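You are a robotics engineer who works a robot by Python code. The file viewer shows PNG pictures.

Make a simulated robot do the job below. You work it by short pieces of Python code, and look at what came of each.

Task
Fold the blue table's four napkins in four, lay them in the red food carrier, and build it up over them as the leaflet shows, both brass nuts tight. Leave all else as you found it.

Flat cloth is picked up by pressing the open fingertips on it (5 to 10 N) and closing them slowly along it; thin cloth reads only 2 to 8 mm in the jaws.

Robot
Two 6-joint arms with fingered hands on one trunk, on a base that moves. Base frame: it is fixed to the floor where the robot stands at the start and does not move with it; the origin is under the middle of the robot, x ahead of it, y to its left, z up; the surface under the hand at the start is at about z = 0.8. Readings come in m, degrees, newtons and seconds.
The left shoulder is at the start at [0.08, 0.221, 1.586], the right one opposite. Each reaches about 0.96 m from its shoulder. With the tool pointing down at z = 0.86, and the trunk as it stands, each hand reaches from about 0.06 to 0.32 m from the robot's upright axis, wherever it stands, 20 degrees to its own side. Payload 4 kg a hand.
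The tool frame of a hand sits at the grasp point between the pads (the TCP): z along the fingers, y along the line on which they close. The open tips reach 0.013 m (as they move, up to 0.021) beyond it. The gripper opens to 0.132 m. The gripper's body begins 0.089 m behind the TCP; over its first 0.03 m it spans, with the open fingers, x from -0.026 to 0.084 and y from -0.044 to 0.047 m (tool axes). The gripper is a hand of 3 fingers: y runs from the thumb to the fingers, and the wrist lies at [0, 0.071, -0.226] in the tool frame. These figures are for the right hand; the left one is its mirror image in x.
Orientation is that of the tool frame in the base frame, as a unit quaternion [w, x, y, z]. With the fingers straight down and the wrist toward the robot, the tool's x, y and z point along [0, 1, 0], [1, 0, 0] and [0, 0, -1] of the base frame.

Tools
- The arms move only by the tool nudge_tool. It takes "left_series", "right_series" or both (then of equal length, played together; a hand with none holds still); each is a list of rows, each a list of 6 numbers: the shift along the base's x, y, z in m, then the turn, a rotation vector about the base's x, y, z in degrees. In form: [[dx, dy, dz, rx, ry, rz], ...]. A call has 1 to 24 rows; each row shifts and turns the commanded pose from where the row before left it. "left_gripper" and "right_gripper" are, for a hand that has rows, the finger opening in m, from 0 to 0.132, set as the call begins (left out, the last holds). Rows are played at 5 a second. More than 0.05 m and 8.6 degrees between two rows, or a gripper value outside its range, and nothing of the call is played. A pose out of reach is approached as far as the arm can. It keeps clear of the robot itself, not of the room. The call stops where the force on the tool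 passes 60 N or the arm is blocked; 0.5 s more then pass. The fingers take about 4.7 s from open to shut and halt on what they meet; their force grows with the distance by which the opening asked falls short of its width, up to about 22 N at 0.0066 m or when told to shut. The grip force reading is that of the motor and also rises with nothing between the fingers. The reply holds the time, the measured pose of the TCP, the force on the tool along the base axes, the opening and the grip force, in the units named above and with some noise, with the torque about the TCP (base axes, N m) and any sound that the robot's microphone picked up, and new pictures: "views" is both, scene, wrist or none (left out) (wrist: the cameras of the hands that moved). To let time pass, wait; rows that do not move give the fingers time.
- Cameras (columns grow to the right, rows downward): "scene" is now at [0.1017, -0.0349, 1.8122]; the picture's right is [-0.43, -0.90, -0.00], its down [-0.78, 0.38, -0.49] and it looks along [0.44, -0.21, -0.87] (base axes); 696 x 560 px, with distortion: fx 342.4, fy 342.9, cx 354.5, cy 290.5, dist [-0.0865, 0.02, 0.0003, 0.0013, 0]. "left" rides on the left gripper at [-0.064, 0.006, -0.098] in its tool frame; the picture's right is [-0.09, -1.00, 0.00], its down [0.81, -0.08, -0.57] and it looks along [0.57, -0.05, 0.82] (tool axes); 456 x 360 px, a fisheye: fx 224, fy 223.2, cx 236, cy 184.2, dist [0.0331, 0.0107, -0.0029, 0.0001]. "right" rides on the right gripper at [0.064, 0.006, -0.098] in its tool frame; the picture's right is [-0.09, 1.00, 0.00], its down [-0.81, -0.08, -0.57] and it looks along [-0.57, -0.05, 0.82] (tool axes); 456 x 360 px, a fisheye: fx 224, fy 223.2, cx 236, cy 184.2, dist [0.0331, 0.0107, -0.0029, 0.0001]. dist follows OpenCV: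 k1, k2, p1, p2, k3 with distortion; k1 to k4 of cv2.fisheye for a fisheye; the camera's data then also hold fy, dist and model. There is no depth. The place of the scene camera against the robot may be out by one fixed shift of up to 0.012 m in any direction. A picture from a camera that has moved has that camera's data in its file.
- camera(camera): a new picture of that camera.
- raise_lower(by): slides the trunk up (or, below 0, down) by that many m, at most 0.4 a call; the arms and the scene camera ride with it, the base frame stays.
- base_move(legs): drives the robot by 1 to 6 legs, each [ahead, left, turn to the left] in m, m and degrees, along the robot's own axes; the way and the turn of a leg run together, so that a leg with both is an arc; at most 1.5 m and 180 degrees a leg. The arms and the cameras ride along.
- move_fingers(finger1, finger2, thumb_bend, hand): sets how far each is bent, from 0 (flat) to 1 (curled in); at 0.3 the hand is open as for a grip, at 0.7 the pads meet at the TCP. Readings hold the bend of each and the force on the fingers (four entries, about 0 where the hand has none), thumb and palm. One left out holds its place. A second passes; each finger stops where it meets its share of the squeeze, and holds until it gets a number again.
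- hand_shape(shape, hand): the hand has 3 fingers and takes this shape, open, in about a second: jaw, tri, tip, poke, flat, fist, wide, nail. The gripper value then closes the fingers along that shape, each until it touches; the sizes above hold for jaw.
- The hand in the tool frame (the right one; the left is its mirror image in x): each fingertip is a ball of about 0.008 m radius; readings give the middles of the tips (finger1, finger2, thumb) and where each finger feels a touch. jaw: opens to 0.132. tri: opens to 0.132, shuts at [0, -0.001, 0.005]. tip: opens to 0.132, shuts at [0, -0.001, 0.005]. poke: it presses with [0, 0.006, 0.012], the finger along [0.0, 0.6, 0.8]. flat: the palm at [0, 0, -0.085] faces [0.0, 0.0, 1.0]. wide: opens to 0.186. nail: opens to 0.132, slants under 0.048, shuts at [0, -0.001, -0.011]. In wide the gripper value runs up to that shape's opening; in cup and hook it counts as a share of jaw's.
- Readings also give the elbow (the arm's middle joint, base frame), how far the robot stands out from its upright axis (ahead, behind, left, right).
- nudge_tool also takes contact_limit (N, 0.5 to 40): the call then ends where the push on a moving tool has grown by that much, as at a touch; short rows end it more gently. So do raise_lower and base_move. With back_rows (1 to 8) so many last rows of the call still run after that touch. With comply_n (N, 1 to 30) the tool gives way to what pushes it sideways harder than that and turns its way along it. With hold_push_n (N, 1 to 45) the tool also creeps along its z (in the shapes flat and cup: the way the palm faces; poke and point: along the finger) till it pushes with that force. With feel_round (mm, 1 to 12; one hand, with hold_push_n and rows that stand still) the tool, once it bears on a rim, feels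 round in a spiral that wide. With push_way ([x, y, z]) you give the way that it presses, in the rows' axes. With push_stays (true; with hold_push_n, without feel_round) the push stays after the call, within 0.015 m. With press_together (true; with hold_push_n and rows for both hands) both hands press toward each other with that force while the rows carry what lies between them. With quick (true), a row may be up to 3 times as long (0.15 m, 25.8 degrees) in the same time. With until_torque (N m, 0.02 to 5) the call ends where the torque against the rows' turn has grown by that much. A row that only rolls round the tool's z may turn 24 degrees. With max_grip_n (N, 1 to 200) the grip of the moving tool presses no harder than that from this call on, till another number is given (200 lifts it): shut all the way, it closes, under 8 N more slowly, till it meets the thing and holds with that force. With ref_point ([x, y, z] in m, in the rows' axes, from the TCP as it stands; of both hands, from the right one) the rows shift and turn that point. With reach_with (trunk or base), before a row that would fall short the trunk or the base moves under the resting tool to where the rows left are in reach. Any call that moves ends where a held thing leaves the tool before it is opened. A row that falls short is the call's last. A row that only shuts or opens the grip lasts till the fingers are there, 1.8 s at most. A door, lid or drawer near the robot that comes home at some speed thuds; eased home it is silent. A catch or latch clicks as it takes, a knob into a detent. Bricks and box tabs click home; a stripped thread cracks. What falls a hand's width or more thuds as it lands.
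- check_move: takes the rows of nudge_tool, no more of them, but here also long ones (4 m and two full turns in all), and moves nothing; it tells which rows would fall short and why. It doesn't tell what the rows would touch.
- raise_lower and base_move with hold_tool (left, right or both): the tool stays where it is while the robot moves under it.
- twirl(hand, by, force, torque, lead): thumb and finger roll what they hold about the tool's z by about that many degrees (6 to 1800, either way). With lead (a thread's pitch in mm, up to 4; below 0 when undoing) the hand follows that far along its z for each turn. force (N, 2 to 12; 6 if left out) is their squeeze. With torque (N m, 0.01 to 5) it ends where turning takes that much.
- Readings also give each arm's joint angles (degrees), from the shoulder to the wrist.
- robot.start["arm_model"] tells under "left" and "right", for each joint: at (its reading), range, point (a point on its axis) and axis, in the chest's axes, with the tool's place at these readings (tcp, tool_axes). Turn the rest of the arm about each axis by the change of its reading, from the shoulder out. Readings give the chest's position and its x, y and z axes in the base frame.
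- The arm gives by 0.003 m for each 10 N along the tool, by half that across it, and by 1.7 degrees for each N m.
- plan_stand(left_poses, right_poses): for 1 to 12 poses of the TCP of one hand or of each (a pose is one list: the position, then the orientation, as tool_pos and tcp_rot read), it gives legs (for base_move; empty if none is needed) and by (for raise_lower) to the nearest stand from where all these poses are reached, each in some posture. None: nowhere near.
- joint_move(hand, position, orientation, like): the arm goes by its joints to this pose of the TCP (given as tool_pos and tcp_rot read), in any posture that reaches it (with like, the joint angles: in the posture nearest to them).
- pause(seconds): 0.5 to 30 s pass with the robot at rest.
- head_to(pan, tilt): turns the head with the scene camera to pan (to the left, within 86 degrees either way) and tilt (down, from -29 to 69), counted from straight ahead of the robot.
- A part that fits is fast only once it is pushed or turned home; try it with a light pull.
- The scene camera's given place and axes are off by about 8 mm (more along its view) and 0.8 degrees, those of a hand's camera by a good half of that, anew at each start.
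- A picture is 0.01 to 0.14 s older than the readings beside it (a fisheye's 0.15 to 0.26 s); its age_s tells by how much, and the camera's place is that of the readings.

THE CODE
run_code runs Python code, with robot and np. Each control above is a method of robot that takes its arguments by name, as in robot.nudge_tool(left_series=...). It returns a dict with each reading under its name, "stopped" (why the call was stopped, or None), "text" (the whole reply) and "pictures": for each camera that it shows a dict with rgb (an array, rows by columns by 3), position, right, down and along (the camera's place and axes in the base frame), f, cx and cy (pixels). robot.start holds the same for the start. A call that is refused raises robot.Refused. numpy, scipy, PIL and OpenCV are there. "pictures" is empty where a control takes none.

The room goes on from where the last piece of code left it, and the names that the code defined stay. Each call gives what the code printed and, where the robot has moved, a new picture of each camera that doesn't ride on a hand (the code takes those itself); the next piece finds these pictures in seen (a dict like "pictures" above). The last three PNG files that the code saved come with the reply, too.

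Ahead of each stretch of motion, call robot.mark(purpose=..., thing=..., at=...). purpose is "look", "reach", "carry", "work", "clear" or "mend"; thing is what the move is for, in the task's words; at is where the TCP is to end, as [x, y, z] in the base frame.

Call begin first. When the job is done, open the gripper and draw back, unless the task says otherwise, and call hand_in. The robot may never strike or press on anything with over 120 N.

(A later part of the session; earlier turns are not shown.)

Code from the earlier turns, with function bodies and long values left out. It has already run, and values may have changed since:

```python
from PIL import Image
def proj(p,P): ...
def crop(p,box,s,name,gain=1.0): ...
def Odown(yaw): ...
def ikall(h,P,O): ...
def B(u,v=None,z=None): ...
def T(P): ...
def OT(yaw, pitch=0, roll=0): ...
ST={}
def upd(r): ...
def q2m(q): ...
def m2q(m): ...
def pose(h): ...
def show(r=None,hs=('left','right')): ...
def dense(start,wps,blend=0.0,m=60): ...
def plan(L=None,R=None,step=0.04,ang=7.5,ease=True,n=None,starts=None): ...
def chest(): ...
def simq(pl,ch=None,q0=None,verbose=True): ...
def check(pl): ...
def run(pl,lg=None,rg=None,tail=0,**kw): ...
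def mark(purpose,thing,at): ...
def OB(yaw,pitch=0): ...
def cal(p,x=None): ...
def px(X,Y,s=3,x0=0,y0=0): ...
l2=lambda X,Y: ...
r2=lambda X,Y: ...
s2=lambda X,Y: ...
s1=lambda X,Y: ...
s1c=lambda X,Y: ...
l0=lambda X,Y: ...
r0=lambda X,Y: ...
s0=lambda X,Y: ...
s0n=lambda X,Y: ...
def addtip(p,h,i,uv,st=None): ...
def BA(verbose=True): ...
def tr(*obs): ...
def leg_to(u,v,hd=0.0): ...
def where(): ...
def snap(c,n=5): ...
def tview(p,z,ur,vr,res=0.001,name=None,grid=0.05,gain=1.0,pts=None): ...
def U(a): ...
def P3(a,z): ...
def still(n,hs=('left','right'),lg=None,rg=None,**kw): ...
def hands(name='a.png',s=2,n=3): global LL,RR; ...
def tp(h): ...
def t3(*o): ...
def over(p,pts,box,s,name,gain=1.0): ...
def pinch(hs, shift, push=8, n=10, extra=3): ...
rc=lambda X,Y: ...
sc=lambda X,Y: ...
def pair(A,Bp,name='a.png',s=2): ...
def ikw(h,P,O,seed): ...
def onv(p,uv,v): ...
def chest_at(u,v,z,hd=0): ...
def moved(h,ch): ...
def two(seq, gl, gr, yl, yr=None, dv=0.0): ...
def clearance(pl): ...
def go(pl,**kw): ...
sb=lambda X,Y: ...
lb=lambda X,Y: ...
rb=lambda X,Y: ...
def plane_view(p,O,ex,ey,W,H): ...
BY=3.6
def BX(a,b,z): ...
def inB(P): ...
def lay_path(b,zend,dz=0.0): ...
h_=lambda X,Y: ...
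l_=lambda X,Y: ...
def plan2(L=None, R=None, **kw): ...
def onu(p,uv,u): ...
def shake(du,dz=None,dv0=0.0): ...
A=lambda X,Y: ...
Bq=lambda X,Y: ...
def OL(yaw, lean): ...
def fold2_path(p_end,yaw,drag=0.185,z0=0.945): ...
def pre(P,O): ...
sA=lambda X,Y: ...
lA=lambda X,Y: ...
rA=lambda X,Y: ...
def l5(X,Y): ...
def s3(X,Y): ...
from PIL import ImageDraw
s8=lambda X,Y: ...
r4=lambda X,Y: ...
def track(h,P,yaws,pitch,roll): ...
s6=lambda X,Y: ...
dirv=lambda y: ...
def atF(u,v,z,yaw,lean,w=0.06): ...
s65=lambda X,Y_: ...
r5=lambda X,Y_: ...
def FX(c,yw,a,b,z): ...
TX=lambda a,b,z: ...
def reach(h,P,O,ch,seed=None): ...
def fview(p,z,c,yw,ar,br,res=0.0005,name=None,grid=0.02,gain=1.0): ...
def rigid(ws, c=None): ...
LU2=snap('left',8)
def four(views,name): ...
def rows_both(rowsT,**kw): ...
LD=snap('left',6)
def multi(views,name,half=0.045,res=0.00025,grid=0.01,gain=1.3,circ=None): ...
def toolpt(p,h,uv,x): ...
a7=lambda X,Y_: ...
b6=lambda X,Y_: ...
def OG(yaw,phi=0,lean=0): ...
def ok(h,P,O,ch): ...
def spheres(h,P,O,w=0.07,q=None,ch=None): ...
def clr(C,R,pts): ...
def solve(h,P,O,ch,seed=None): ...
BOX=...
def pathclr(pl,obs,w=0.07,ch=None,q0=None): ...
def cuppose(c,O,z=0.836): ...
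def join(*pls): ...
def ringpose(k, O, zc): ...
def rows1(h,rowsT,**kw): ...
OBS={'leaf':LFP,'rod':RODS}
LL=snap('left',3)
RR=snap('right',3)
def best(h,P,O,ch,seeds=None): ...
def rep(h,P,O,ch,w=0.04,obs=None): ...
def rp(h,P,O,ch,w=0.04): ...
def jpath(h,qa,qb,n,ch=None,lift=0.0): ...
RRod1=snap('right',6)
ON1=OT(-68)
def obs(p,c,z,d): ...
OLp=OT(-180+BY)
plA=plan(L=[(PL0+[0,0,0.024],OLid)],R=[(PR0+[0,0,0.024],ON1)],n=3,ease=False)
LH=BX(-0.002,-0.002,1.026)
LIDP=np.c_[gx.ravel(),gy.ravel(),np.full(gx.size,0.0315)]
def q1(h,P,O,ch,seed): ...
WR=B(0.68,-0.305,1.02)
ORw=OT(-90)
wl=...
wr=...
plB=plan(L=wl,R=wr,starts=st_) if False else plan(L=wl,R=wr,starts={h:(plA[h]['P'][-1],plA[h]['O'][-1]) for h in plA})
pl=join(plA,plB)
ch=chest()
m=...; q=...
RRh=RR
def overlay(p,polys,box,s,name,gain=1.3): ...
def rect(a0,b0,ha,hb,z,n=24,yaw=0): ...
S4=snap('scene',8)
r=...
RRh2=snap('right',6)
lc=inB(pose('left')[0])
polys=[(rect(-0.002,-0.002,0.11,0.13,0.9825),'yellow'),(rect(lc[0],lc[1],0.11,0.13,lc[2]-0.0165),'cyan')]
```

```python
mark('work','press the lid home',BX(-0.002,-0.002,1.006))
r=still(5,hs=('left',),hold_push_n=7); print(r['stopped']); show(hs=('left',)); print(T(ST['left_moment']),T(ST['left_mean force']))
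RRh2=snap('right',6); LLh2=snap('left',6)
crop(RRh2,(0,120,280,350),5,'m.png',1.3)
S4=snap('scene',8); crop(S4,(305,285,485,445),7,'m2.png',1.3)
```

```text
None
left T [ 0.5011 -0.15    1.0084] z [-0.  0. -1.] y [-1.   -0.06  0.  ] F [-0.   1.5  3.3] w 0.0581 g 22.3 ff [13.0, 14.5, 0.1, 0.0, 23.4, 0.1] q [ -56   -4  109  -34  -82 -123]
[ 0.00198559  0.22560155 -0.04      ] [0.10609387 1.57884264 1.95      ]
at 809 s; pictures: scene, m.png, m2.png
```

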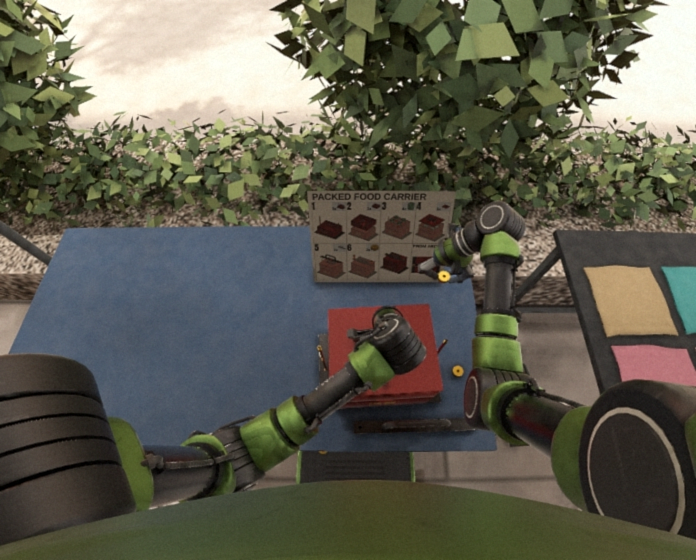

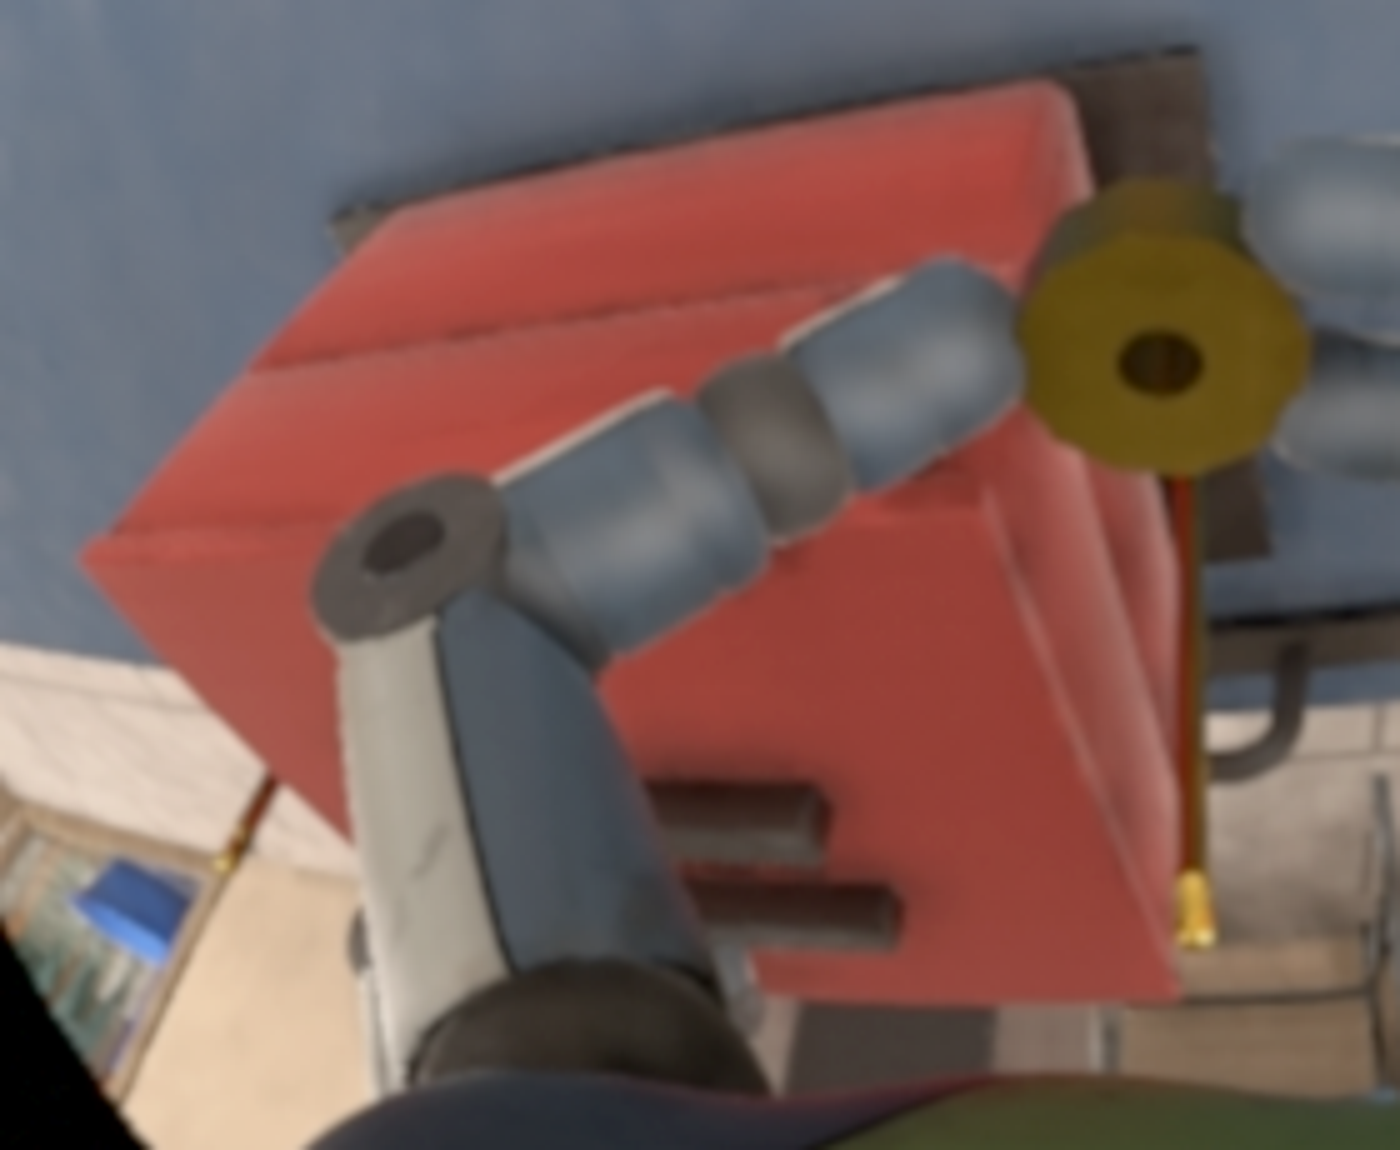

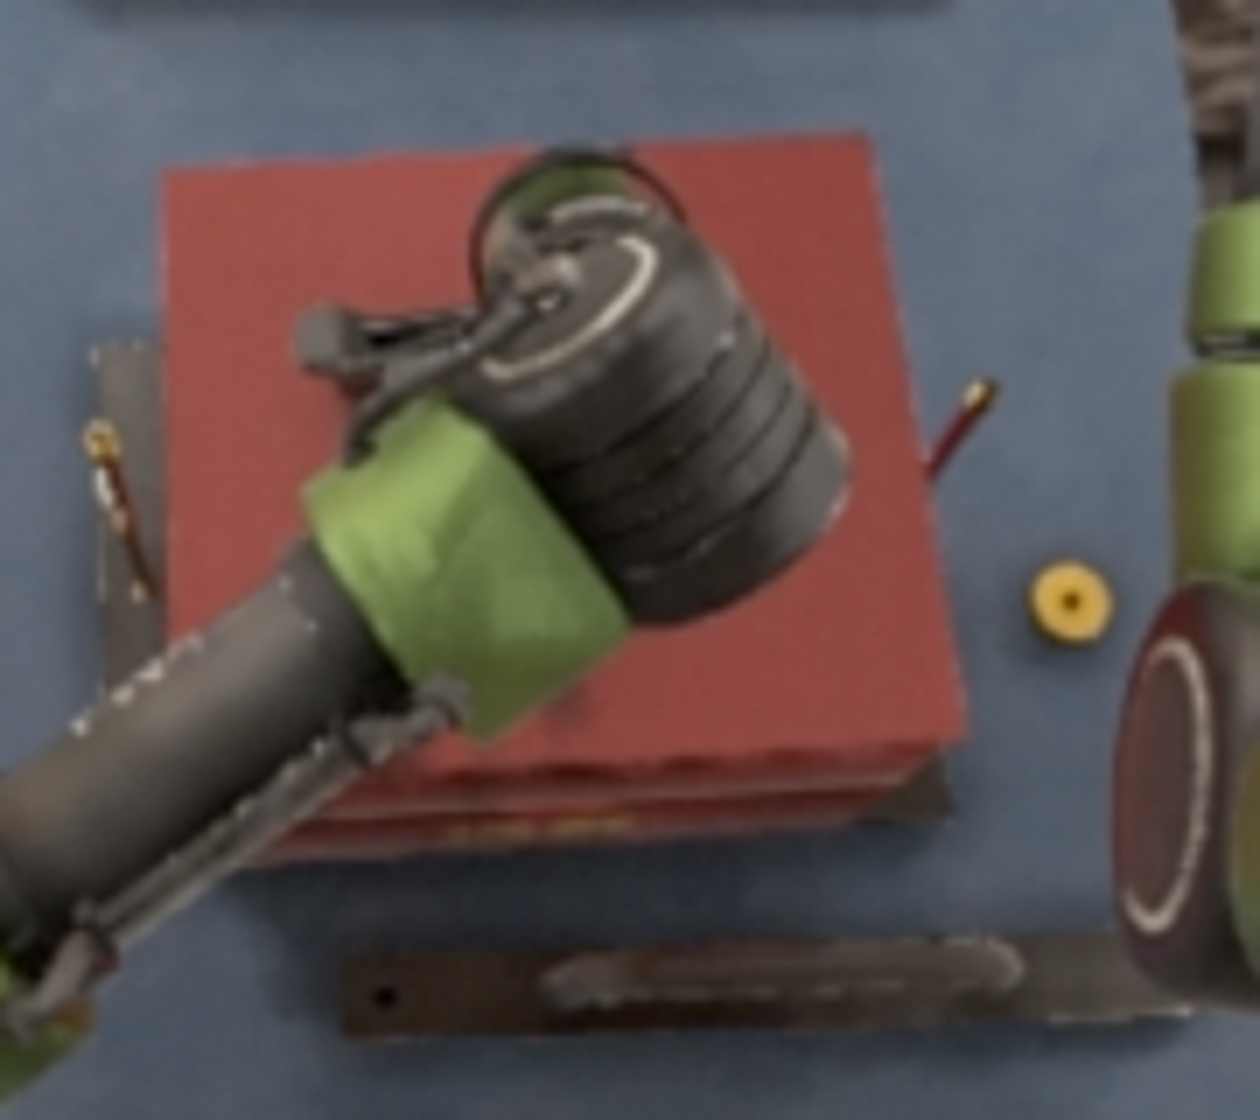

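```python
PL0=pose('left')[0]
mark('clear','the lid',PL0+[0,0,0.06])
r=still(1,hs=('left',),lg=0.074); show(hs=('left',))
r=rows1('left',[(0,0,0.012),(0,0,0.03),(0,0,0.02)]); print(r['stopped'])
LLtop=snap('left',6)
mark('reach','the handle bar',B(0.342,-0.247,0.865))
r=upd(robot.base_move(legs=[leg_to(0.06,-0.0882,0)])); print(r['stopped']); where(); show()
hands('h.png',n=6); LLb1=LL; RRb1=RR
crop(LLtop,(0,0,456,360),2,'m.png')
```

```text
left T [ 0.5008 -0.1505  1.0085] z [-0.  0. -1.] y [-1.   -0.06  0.  ] F [-0.3 -0.3  1.5] w 0.0737 g 0.0 ff [0.0, 1.4, 0.0, 0.1, 0.0, 0.0] q [ -55   -4  109  -34  -82 -123]
None
None
base [ 0.0597 -0.0866] hd -0.1 chest z 1.5641
left T [ 0.4104 -0.1501  1.0671] z [ 0.  0. -1.] y [-1.   -0.06 -0.  ] F [ 0.6 -0.1  0.1] w 0.0732 g 0.0 ff [0.0, 0.0, 0.0, 0.1, 0.0, 0.1] q [ -56   -2  117  -34  -91 -128]
right T [ 0.5891 -0.3057  1.0185] z [-0.01 -0.   -1.  ] y [ 0. -1.  0.] F [ 0.7  0.9 -1.7] w 0.0227 g 5.8 ff [2.2, 2.9, 0.1, 0.0, 5.0, 0.0] q [   9   12   92   41 -106   92]
at 814 s; pictures: scene, h.png, m.png
```

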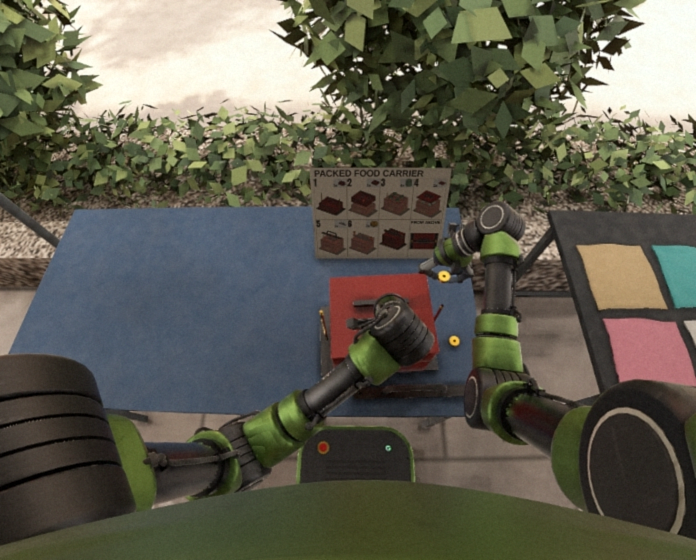

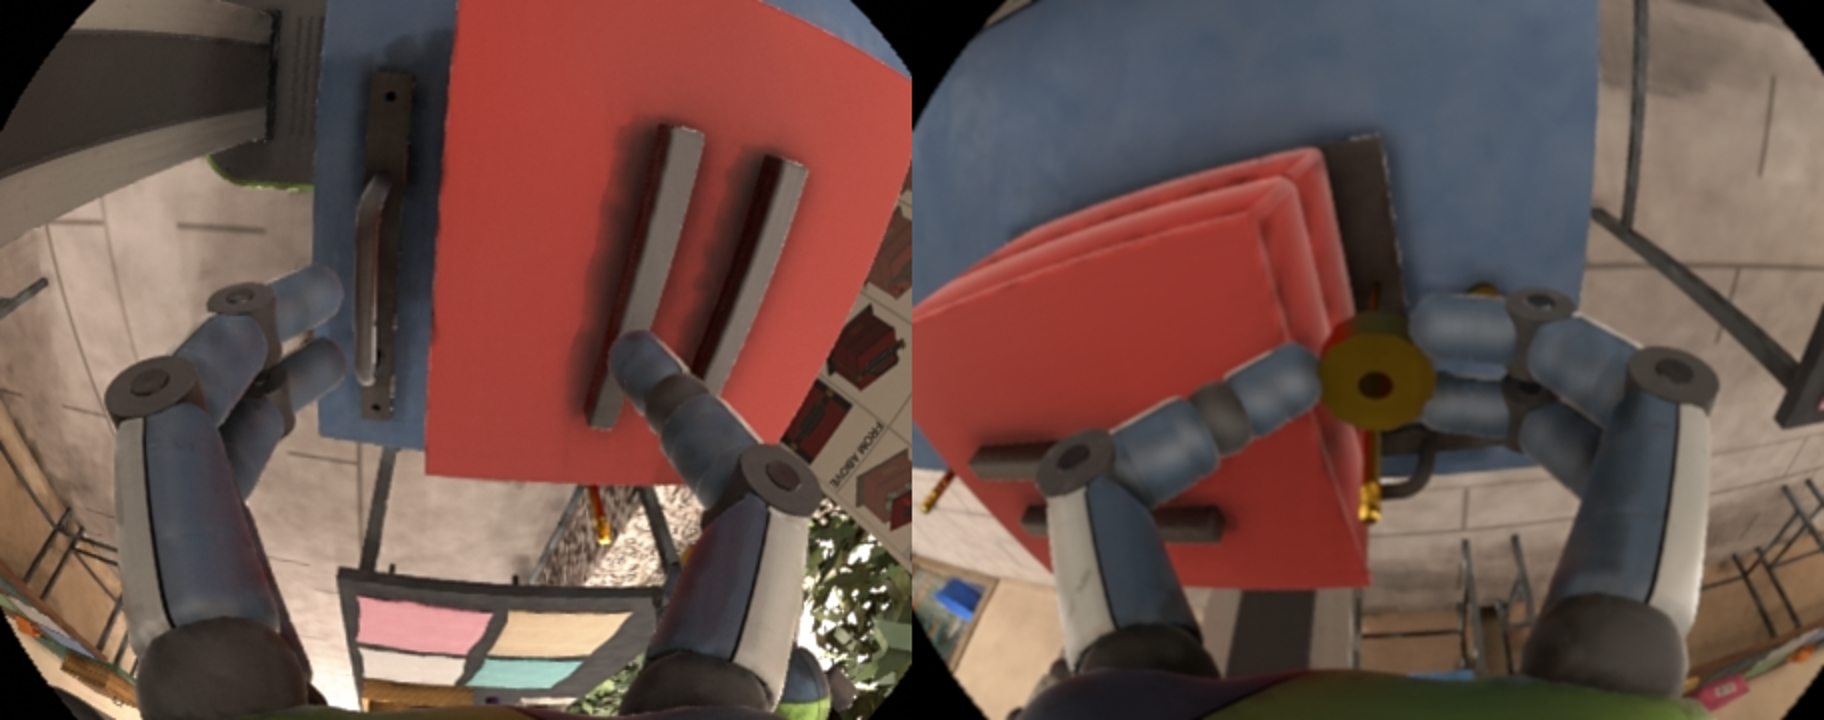

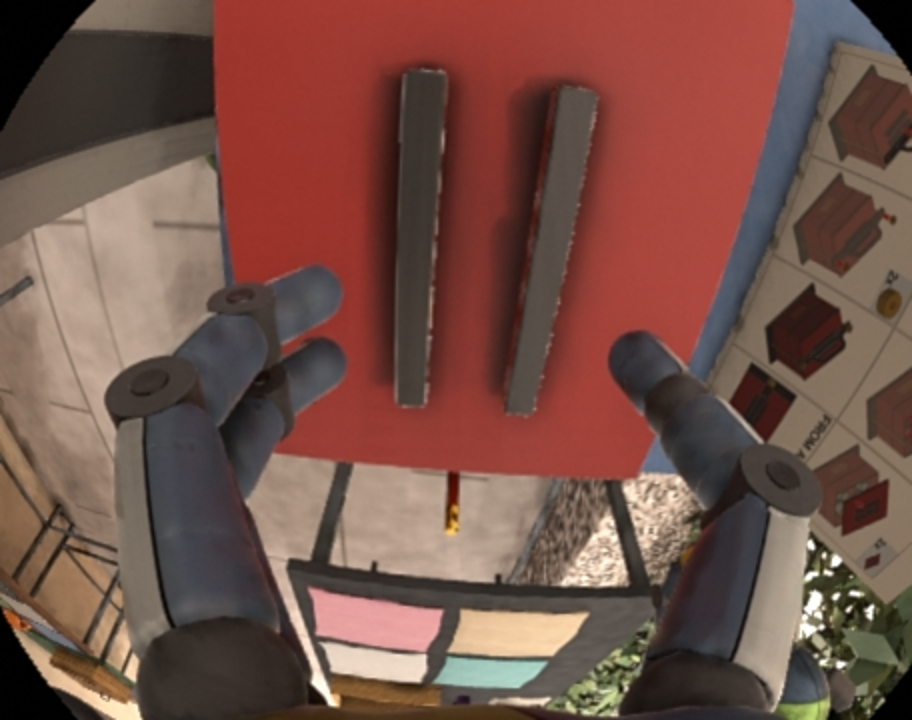

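```python
ROD={'L':T(BX(-0.001,0.149,0))[:2],'R':T(BX(0.0,-0.152,0))[:2]}
multi([(LLb1,(0.337,-0.096),0.811),(LLb1,(0.346,-0.397),0.811),(LD,(0.337,-0.096),0.811),(LU2,(0.337,-0.096),0.811),(RRh2,(0.346,-0.397),0.811)],'m.png',half=0.025,res=0.000125,grid=0.005,gain=1.8,circ=(0.0045,))
def zoomat(views,name,half=14,s=12,gain=1.3):
    ims=[]
    for p,Ps in views:
        Ps=np.atleast_2d(Ps); uv=proj(p,Ps[0])[0]; x,y=int(round(uv[0])),int(round(uv[1]))
        im=overlay(p,[(Ps,'cyan')],np.array([x-half,y-half,x+half,y+half]),s,None,gain); ImageDraw.Draw(im).text((2,2),'x0=%d y0=%d'%(x-half,y-half),fill='white'); ims.append(im)
    w=ims[0].width+6; n=min(len(ims),4); im=Image.new('RGB',(w*n,w*((len(ims)+n-1)//n)))
    for i,x in enumerate(ims): im.paste(x,((i%n)*w,(i//n)*w))
    im.save(name)
def rodpts(c,zt=1.022,r=0.004):
    th=np.linspace(0,2*np.pi,16,endpoint=False)
    return np.array([B(*c,zt)]+[B(c[0]+r*np.cos(t),c[1]+r*np.sin(t),zt) for t in th]+[B(*c,z) for z in np.arange(zt-0.005,0.97,-0.005)])
zoomat([(p,rodpts(ROD['R'])) for p in (RRod1,RRh2,RRb1,LLtop,LLb1,LLh2)]+[(p,rodpts(ROD['L'])) for p in (RRod1,RRh2)],'m2.png',half=16,s=11)
```

```text
at 814 s; pictures: m.png, m2.png
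```

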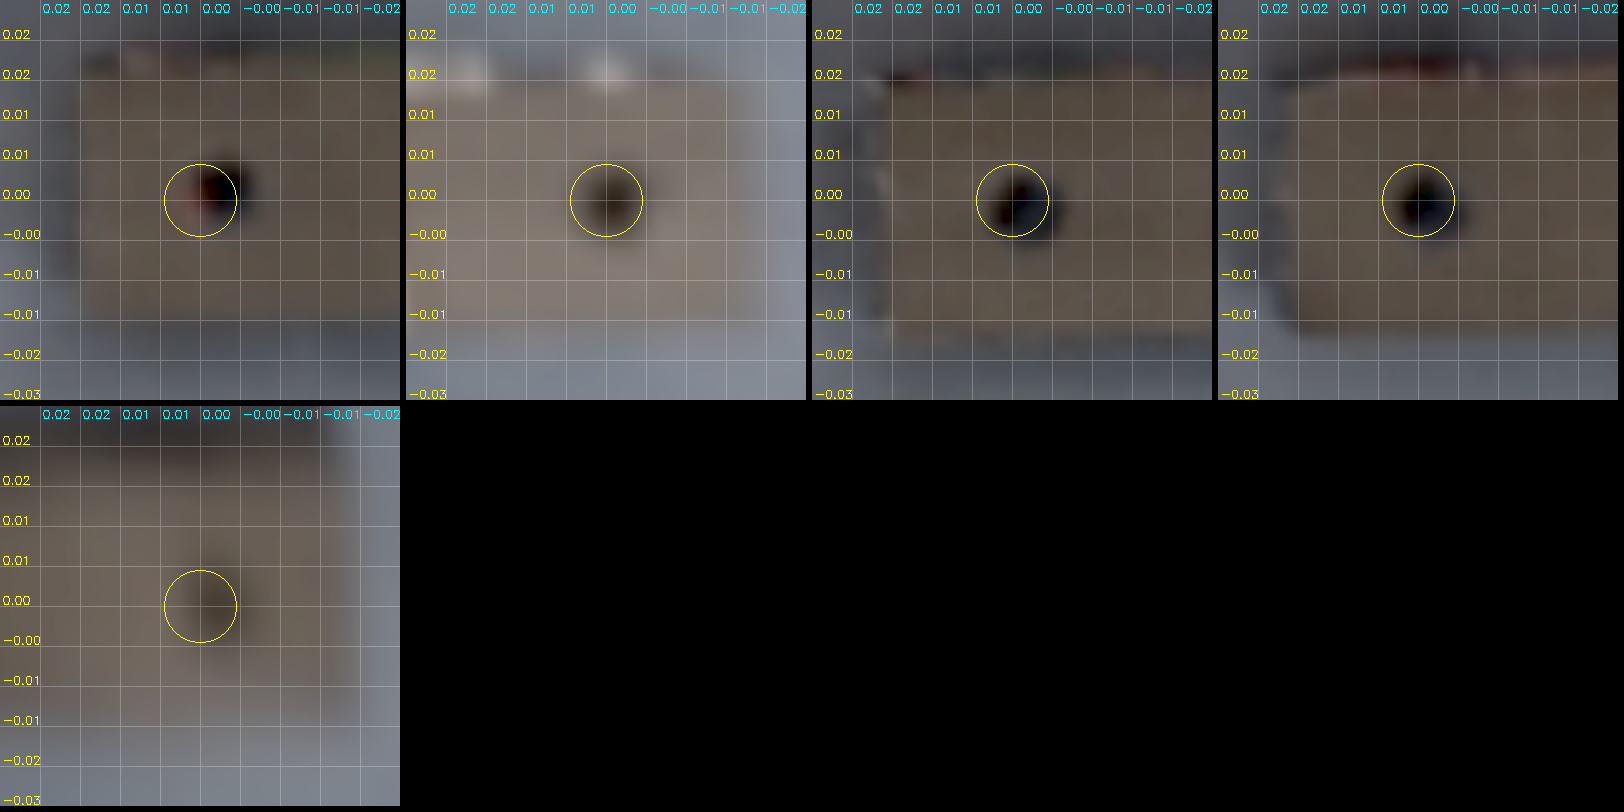

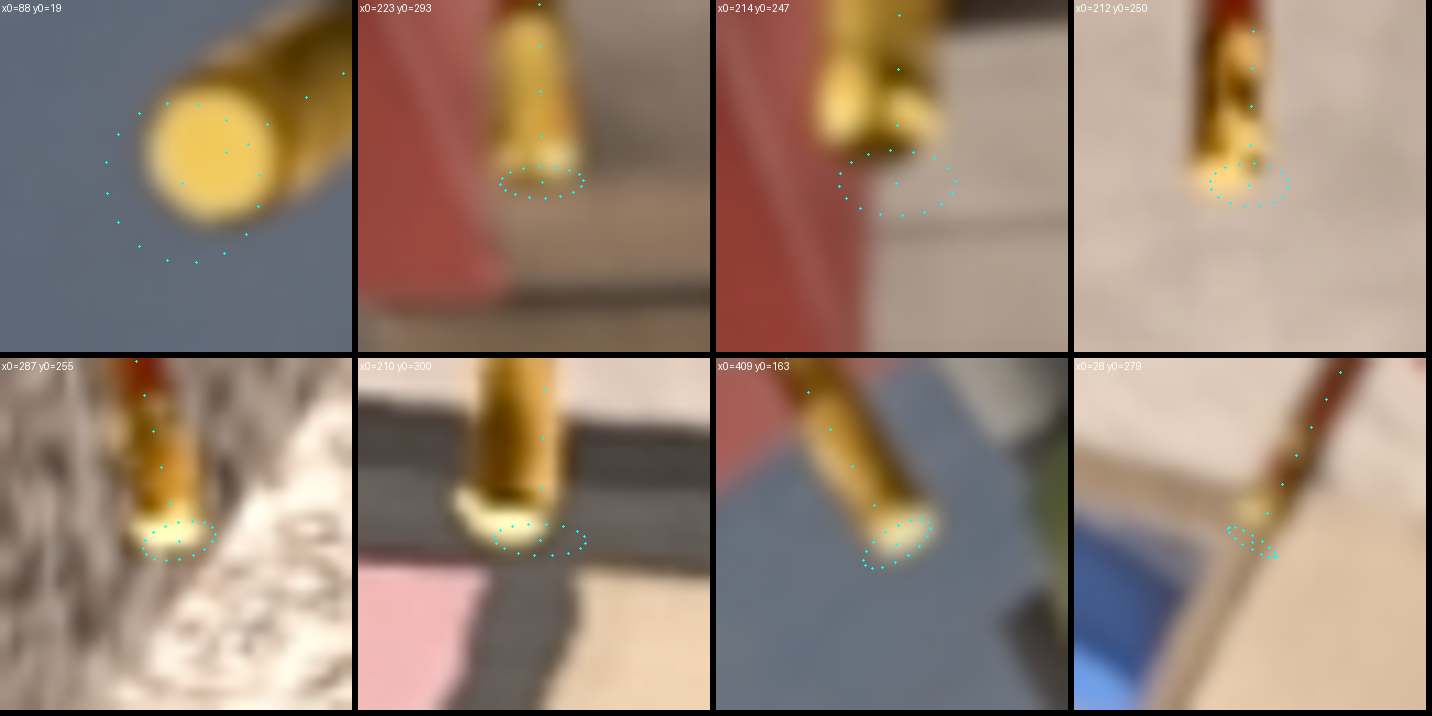

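```python
oR=[(RRod1,px(212,153,11,88,19)),(RRh2,px(180,178,11,223,293)),(RRb1,px(164,135,11,214,247)),(LLtop,px(154,177,11,212,250)),(LLb1,px(168,174,11,287,255)),(LLh2,px(152,167,11,210,300))]
for s in (oR,oR[:3],oR[3:]):
    X,e=t3(*s); print(X,inB(B(X)).round(4),e)
oL=[(RRod1,px(184,174,11,409,163)),(RRh2,px(176,162,11,28,279))]
X,e=t3(*oL); print('L',X,inB(B(X)).round(4),e)
cands={k:v for k,v in globals().items() if isinstance(v,dict) and 'rgb' in v and 'cam' in v and v.get('st',{}).get('time_s',0)>600}
for k,p in cands.items():
    uv=proj(p,B(*ROD['L'],1.021))[0]
    if p['cam']!='scene' and 5<uv[0]<450 and 5<uv[1]<355: print(k,p['cam'],p['st']['time_s'],uv.round(),'dist %.2f'%np.linalg.norm(p['position']-B(*ROD['L'],1.021)))
HL_=np.array([0.338,-0.0985]); HR_=np.array([0.3457,-0.3978]); print((HL_+HR_)/2,np.linalg.norm(HL_-HR_),np.degrees(np.arctan2(HR_[0]-HL_[0],HL_[1]-HR_[1])))
def barline(b,z): 
    c=(HL_+HR_)/2; d=(HL_-HR_)/np.linalg.norm(HL_-HR_); return B(*(c+d*b),z)
hp=np.array([barline(b,0.862) for b in np.arange(-0.08,0.081,0.01)]+[barline(b,z) for b in(-0.08,0.08) for z in np.arange(0.811,0.862,0.01)])
a=overlay(LLb1,[(hp,'cyan')],np.array([160,70,220,220]),6,None,1.6); b=overlay(RRh2,[(hp,'cyan')],np.array([225,225,305,290]),10,None,1.6)
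im=Image.new('RGB',(a.width+b.width+10,900)); im.paste(a,(0,0)); im.paste(b,(a.width+10,0)); im.save('m.png')
```

```text
[ 0.5111 -0.2993  1.0203] [-0.0014 -0.1515  1.0203] [0.0003, 0.0005, 0.003, 0.0012, 0.0007, 0.0014]
[ 0.5121 -0.2991  1.0196] [-4.0000e-04 -1.5140e-01  1.0196e+00] [0.0006, 0.0016, 0.0018]
[ 0.51   -0.2977  1.0221] [-0.0024 -0.1498  1.0221] [0.0004, 0.0003, 0.0006]
L [0.4921 0.0044 1.0189] [-0.0013  0.1528  1.0189] [0.0005, 0.0005]
RR right 814.2 [  5. 258.] dist 0.37
RC right 692.3 [293. 273.] dist 0.29
LC left 692.3 [164. 304.] dist 0.30
LU left 711.1 [372.  71.] dist 0.22
RU right 711.1 [316. 261.] dist 0.35
RU2 right 713.7 [335. 343.] dist 0.31
RK right 725.4 [419. 340.] dist 0.49
RRod1 right 786.2 [425. 179.] dist 0.28
RRh right 805.2 [ 44. 295.] dist 0.42
RRh2 right 808.5 [ 44. 295.] dist 0.42
RRb1 right 814.2 [  5. 258.] dist 0.37
[ 0.34185 -0.24815] 0.2993990313945588 1.473706006959115
at 814 s; pictures: m.png
```

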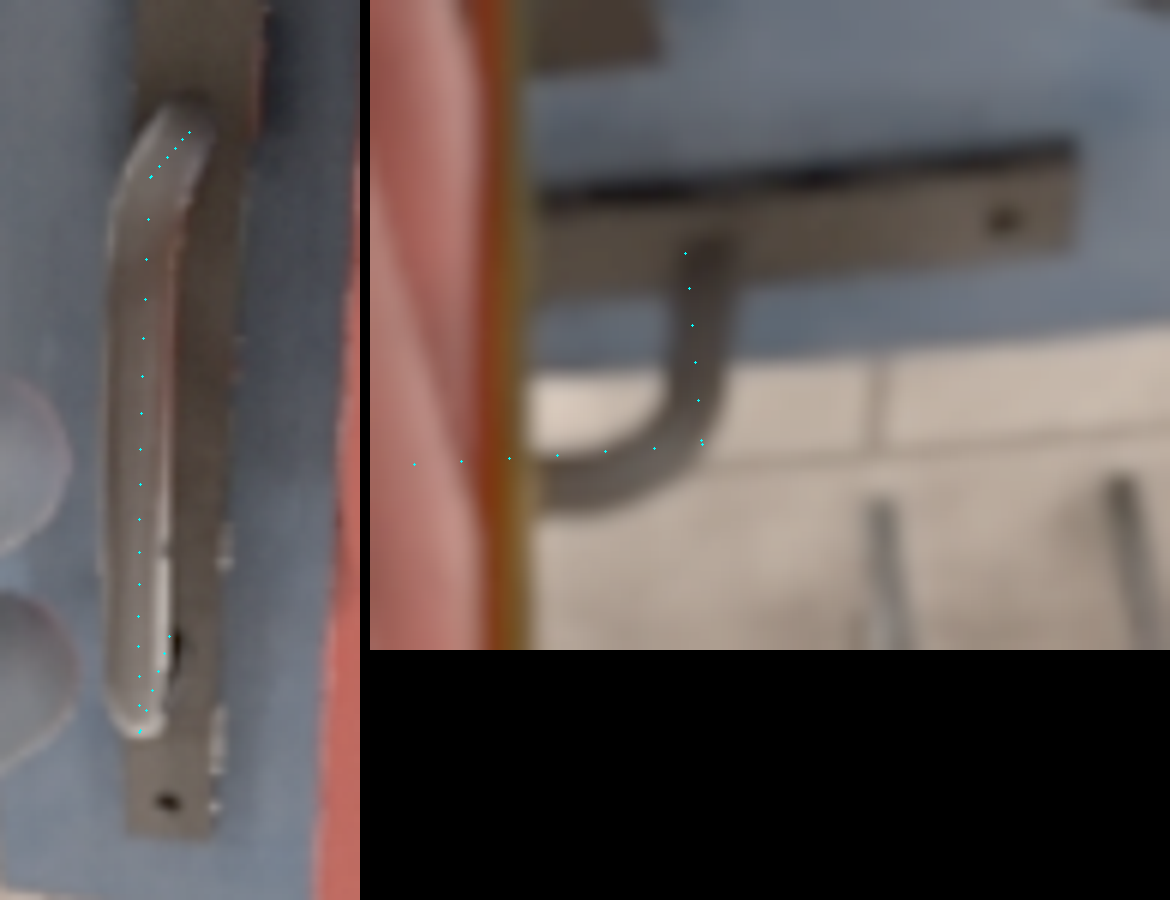

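```python
r=upd(robot.base_move(legs=[leg_to(0.04,-0.17,0)])); print(r['stopped']); where(); show()
LLb2=snap('left',6)
YB=1.5; OBar=OL(-180+YB,15)
PG=barline(0,0.8665)-OBar[:,2]*0.005
ORo=OT(-90+BY); WO=BX(-0.01,-0.25,1.03)
pl=plan(L=[(PG-OBar[:,2]*0.175,OBar),(PG-OBar[:,2]*0.05,OBar)],R=[((pose('right')[0]+WO)/2,ORo),(WO,ORo)],step=0.025)
simq(pl); pathclr(pl,{**OBS,'box':BOX+[0,0,0.01]},0.045); clearance(pl); check(pl)
for P in pl['left']['P']: print(T(P).round(3))
```

```text
None
base [ 0.0395 -0.1728] hd 0.3 chest z 1.5641
left T [ 0.3907 -0.2318  1.0676] z [ 0.  0. -1.] y [-1.   -0.07 -0.  ] F [ 0.1 -0.2 -0.3] w 0.0732 g 0.1 ff [0.1, 0.1, 0.1, 0.1, 0.1, 0.0] q [ -56   -2  117  -34  -91 -128]
right T [ 0.5699 -0.3866  1.0193] z [-0.01 -0.   -1.  ] y [ 0.01 -1.    0.  ] F [ 0.8  0.8 -1.4] w 0.0227 g 6.0 ff [2.2, 2.8, 0.0, 0.1, 4.9, 0.0] q [   9   12   92   41 -106   92]
left n 11 maxerr 0.0000 at 4 min [ -81  -11   94  -55  -92 -129] max [-55  -2 118 -34 -76 -94] end [-75  -9  94 -55 -76 -94]
right n 11 maxerr 0.0001 at 5 min [   9    4   91   41 -112   90] max [  12   12  103   42 -106   92] end [  12    4  103   42 -112   90]
{'left': {'leaf': 0.437, 'rod': 0.112, 'box': 0.022}, 'right': {'leaf': 0.272, 'rod': 0.047, 'box': 0.067}}
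min axis distance between arms 0.153
every row is in reach
left fingertips at the last pose, as now bent (base frame): [[0.227, -0.294, 0.903], [0.222, -0.318, 0.903], [0.311, -0.322, 0.928]]
right fingertips at the last pose, as now bent (base frame): [[0.421, -0.519, 1.041], [0.397, -0.515, 1.041], [0.415, -0.479, 1.042]]
[ 0.391 -0.232  1.068]
[ 0.38  -0.234  1.065]
[ 0.359 -0.238  1.058]
[ 0.337 -0.242  1.052]
[ 0.316 -0.246  1.046]
[ 0.295 -0.249  1.04 ]
[ 0.301 -0.249  1.018]
[ 0.307 -0.249  0.996]
[ 0.313 -0.249  0.974]
[ 0.319 -0.249  0.952]
[ 0.325 -0.249  0.931]
[ 0.328 -0.249  0.92 ]
at 816 s; pictures: scene
```

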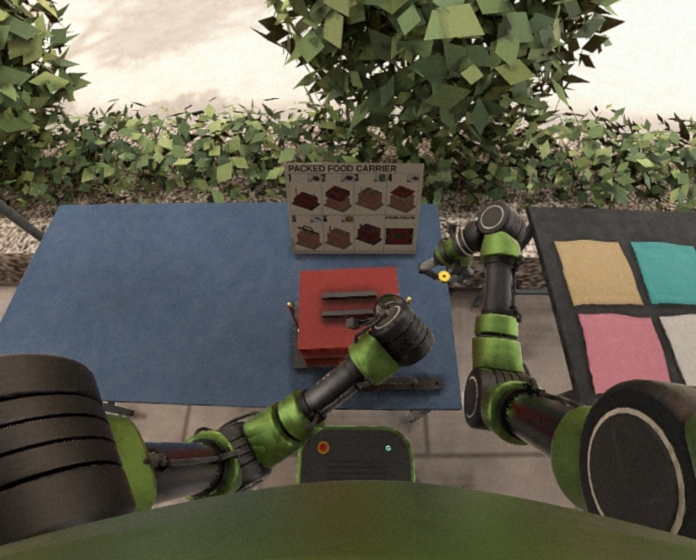

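```python
pl=plan(L=[(B(0.335,-0.243,1.048),OL(-180+2,11)),(B(0.313,-0.249,0.995),OBar),(PG-OBar[:,2]*0.05,OBar)],R=[(pose('right')[0]*0.6+WO*0.4,ORo),(pose('right')[0]*0.3+WO*0.7,ORo),(WO,ORo)],step=0.028)
o=pathclr(pl,{**OBS,'box':BOX+[0,0,0.01]},0.05); assert o['left']['box']>0.012 and clearance(pl)>0.135
r=go(pl,lg=0.036,tail=1); print(r['stopped']); show()
hands('h.png',n=6); LLb3=LL; RRo1=RR
c=(HL_+HR_)/2
four([(LLb3,0.867,c,YB,(-0.03,0.03),(-0.10,0.10),0.0003,0.01),(LLb2,0.867,c,YB,(-0.03,0.03),(-0.10,0.10),0.0003,0.01)],'m.png')
multi([(LLb2,HL_,0.811),(LLb2,HR_,0.811),(LLb3,HR_,0.811),(RRo1,ROD['R'],1.0205)],'m2.png',half=0.025,res=0.000125,grid=0.005,gain=1.8,circ=(0.0045,))
```

```text
{'left': {'leaf': 0.435, 'rod': 0.11, 'box': 0.02}, 'right': {'leaf': 0.272, 'rod': 0.045, 'box': 0.065}}
min axis distance between arms 0.152
left n 8 maxerr 0.0000 at 2 min [ -78  -11   94  -55  -91 -129] max [-55  -2 117 -34 -76 -94] end [-75  -9  94 -55 -76 -94]
right n 8 maxerr 0.0001 at 2 min [   9    4   91   41 -112   90] max [  12   12  103   42 -106   92] end [  12    4  103   42 -112   90]
None
left T [ 0.3267 -0.2497  0.9193] z [ 0.26  0.01 -0.97] y [-0.96 -0.02 -0.26] F [ 1.1 -0.7 -1.2] w 0.0359 g 0.1 ff [0.1, 0.0, 0.0, 0.1, 0.0, 0.0] q [-76  -9  94 -55 -76 -93]
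right T [ 0.508  -0.3989  1.03  ] z [ 0.  0. -1.] y [ 0.06 -1.   -0.  ] F [ 0.2  0.6 -1.5] w 0.0227 g 5.8 ff [2.6, 2.8, 0.0, 0.1, 5.2, 0.0] q [  12    3  104   42 -112   90]
at 818 s; pictures: scene, h.png, m.png, m2.png
```

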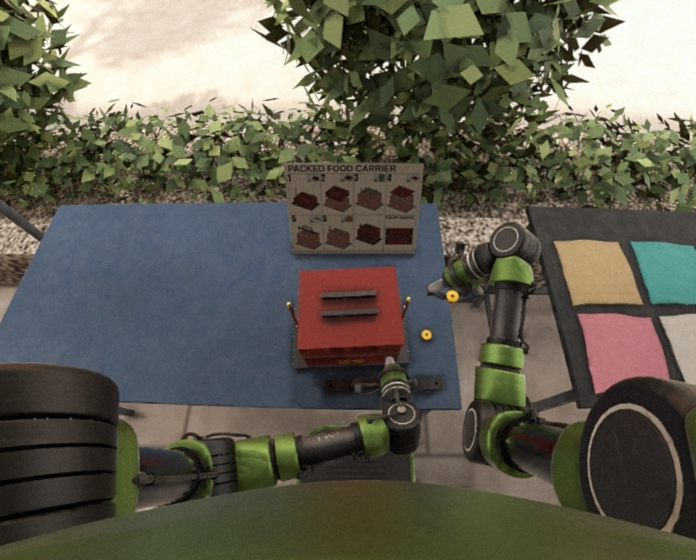

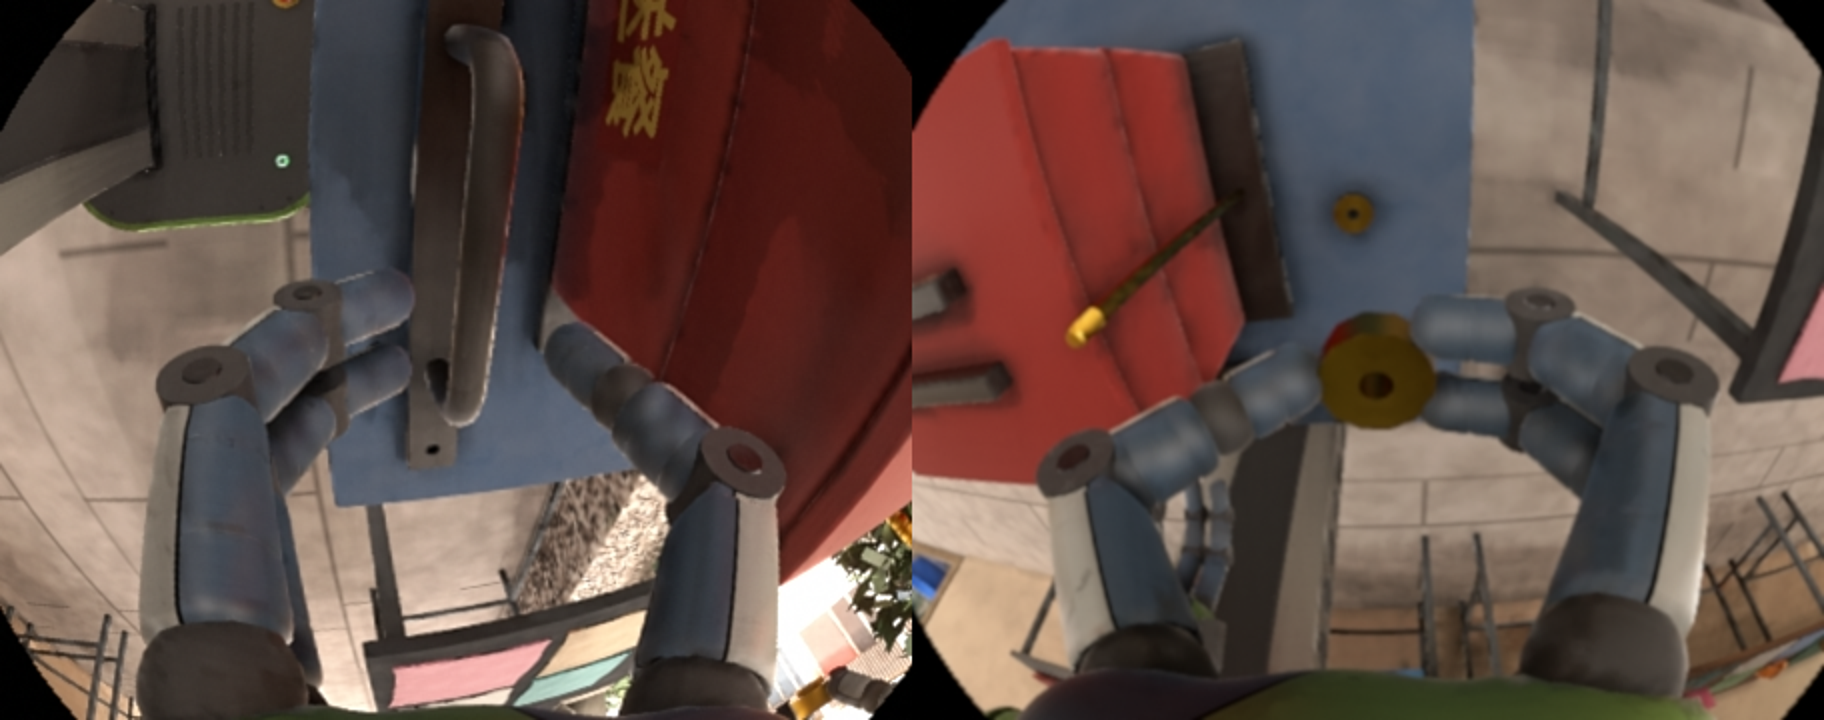

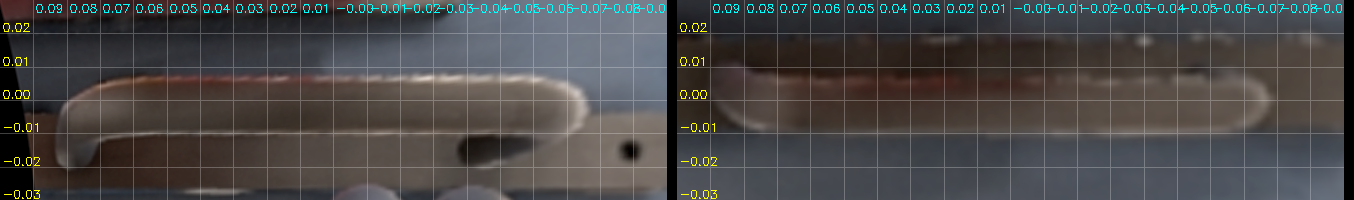

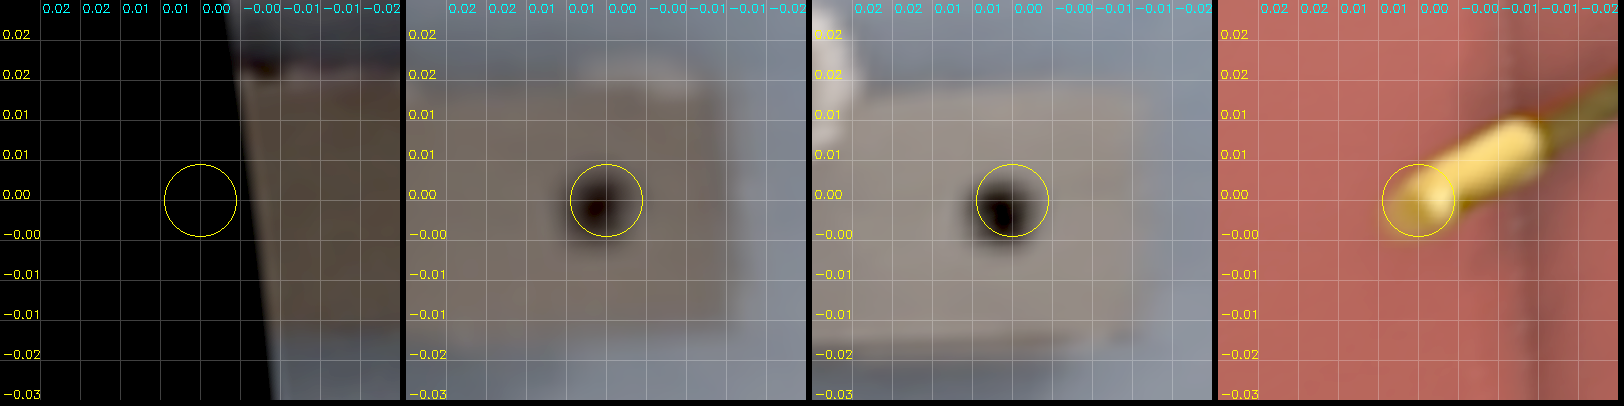

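```python
HL_=np.array([0.3365,-0.0972]); HR_=np.array([0.3443,-0.3970])
PG=barline(0,0.8665)-OBar[:,2]*0.005
mark('reach','the handle bar',PG)
pl=plan(L=[(PG-OBar[:,2]*0.02,OBar),(PG,OBar)],step=0.014)
r=go(pl); print(r['stopped']); show(hs=('left',))
LLb4=snap('left',5)
r=still(4,hs=('left',),lg=0); print(r['stopped']); show(hs=('left',)); print(ST['left_touch'],ST['left_fingertips'],T(ST['left_moment']))
LLb5=snap('left',6); pair(LLb4,LLb5,'h.png',2)
c=(HL_+HR_)/2
four([(LLb4,0.811,c,YB,(-0.03,0.03),(-0.18,0.06),0.0003,0.01),(LLb5,0.811,c,YB,(-0.03,0.03),(-0.18,0.06),0.0003,0.01)],'m.png')
```

```text
left n 5 maxerr 0.0001 at 5 min [-75  -9  84 -57 -76 -94] max [-73  -7  94 -55 -69 -88] end [-73  -7  84 -57 -69 -88]
None
left T [ 0.3392 -0.2472  0.8719] z [ 0.26  0.01 -0.97] y [-0.96 -0.02 -0.26] F [ 0.8 -0.3 -1.4] w 0.0359 g 0.0 ff [0.0, 0.0, 0.0, 0.0, 0.1, 0.1] q [-73  -7  84 -58 -70 -88]
None
left T [ 0.3391 -0.2471  0.8716] z [ 0.26  0.01 -0.97] y [-0.96 -0.02 -0.26] F [ 1.  -0.5 -1.1] w 0.0105 g 22.2 ff [10.8, 9.8, 0.0, 0.0, 20.7, 0.0] q [-73  -7  84 -58 -70 -88]
[[-0.0116, 0.0081, 0.0026], [0.0118, 0.0079, 0.0031], [0.0004, -0.0077, 0.0019]] [[-0.0115, 0.013, 0.0051], [0.0123, 0.0136, 0.0053], [0.0009, -0.0129, 0.0032]] [0.0241697  0.07691441 0.06      ]
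at 822 s; pictures: scene, h.png, m.png
```

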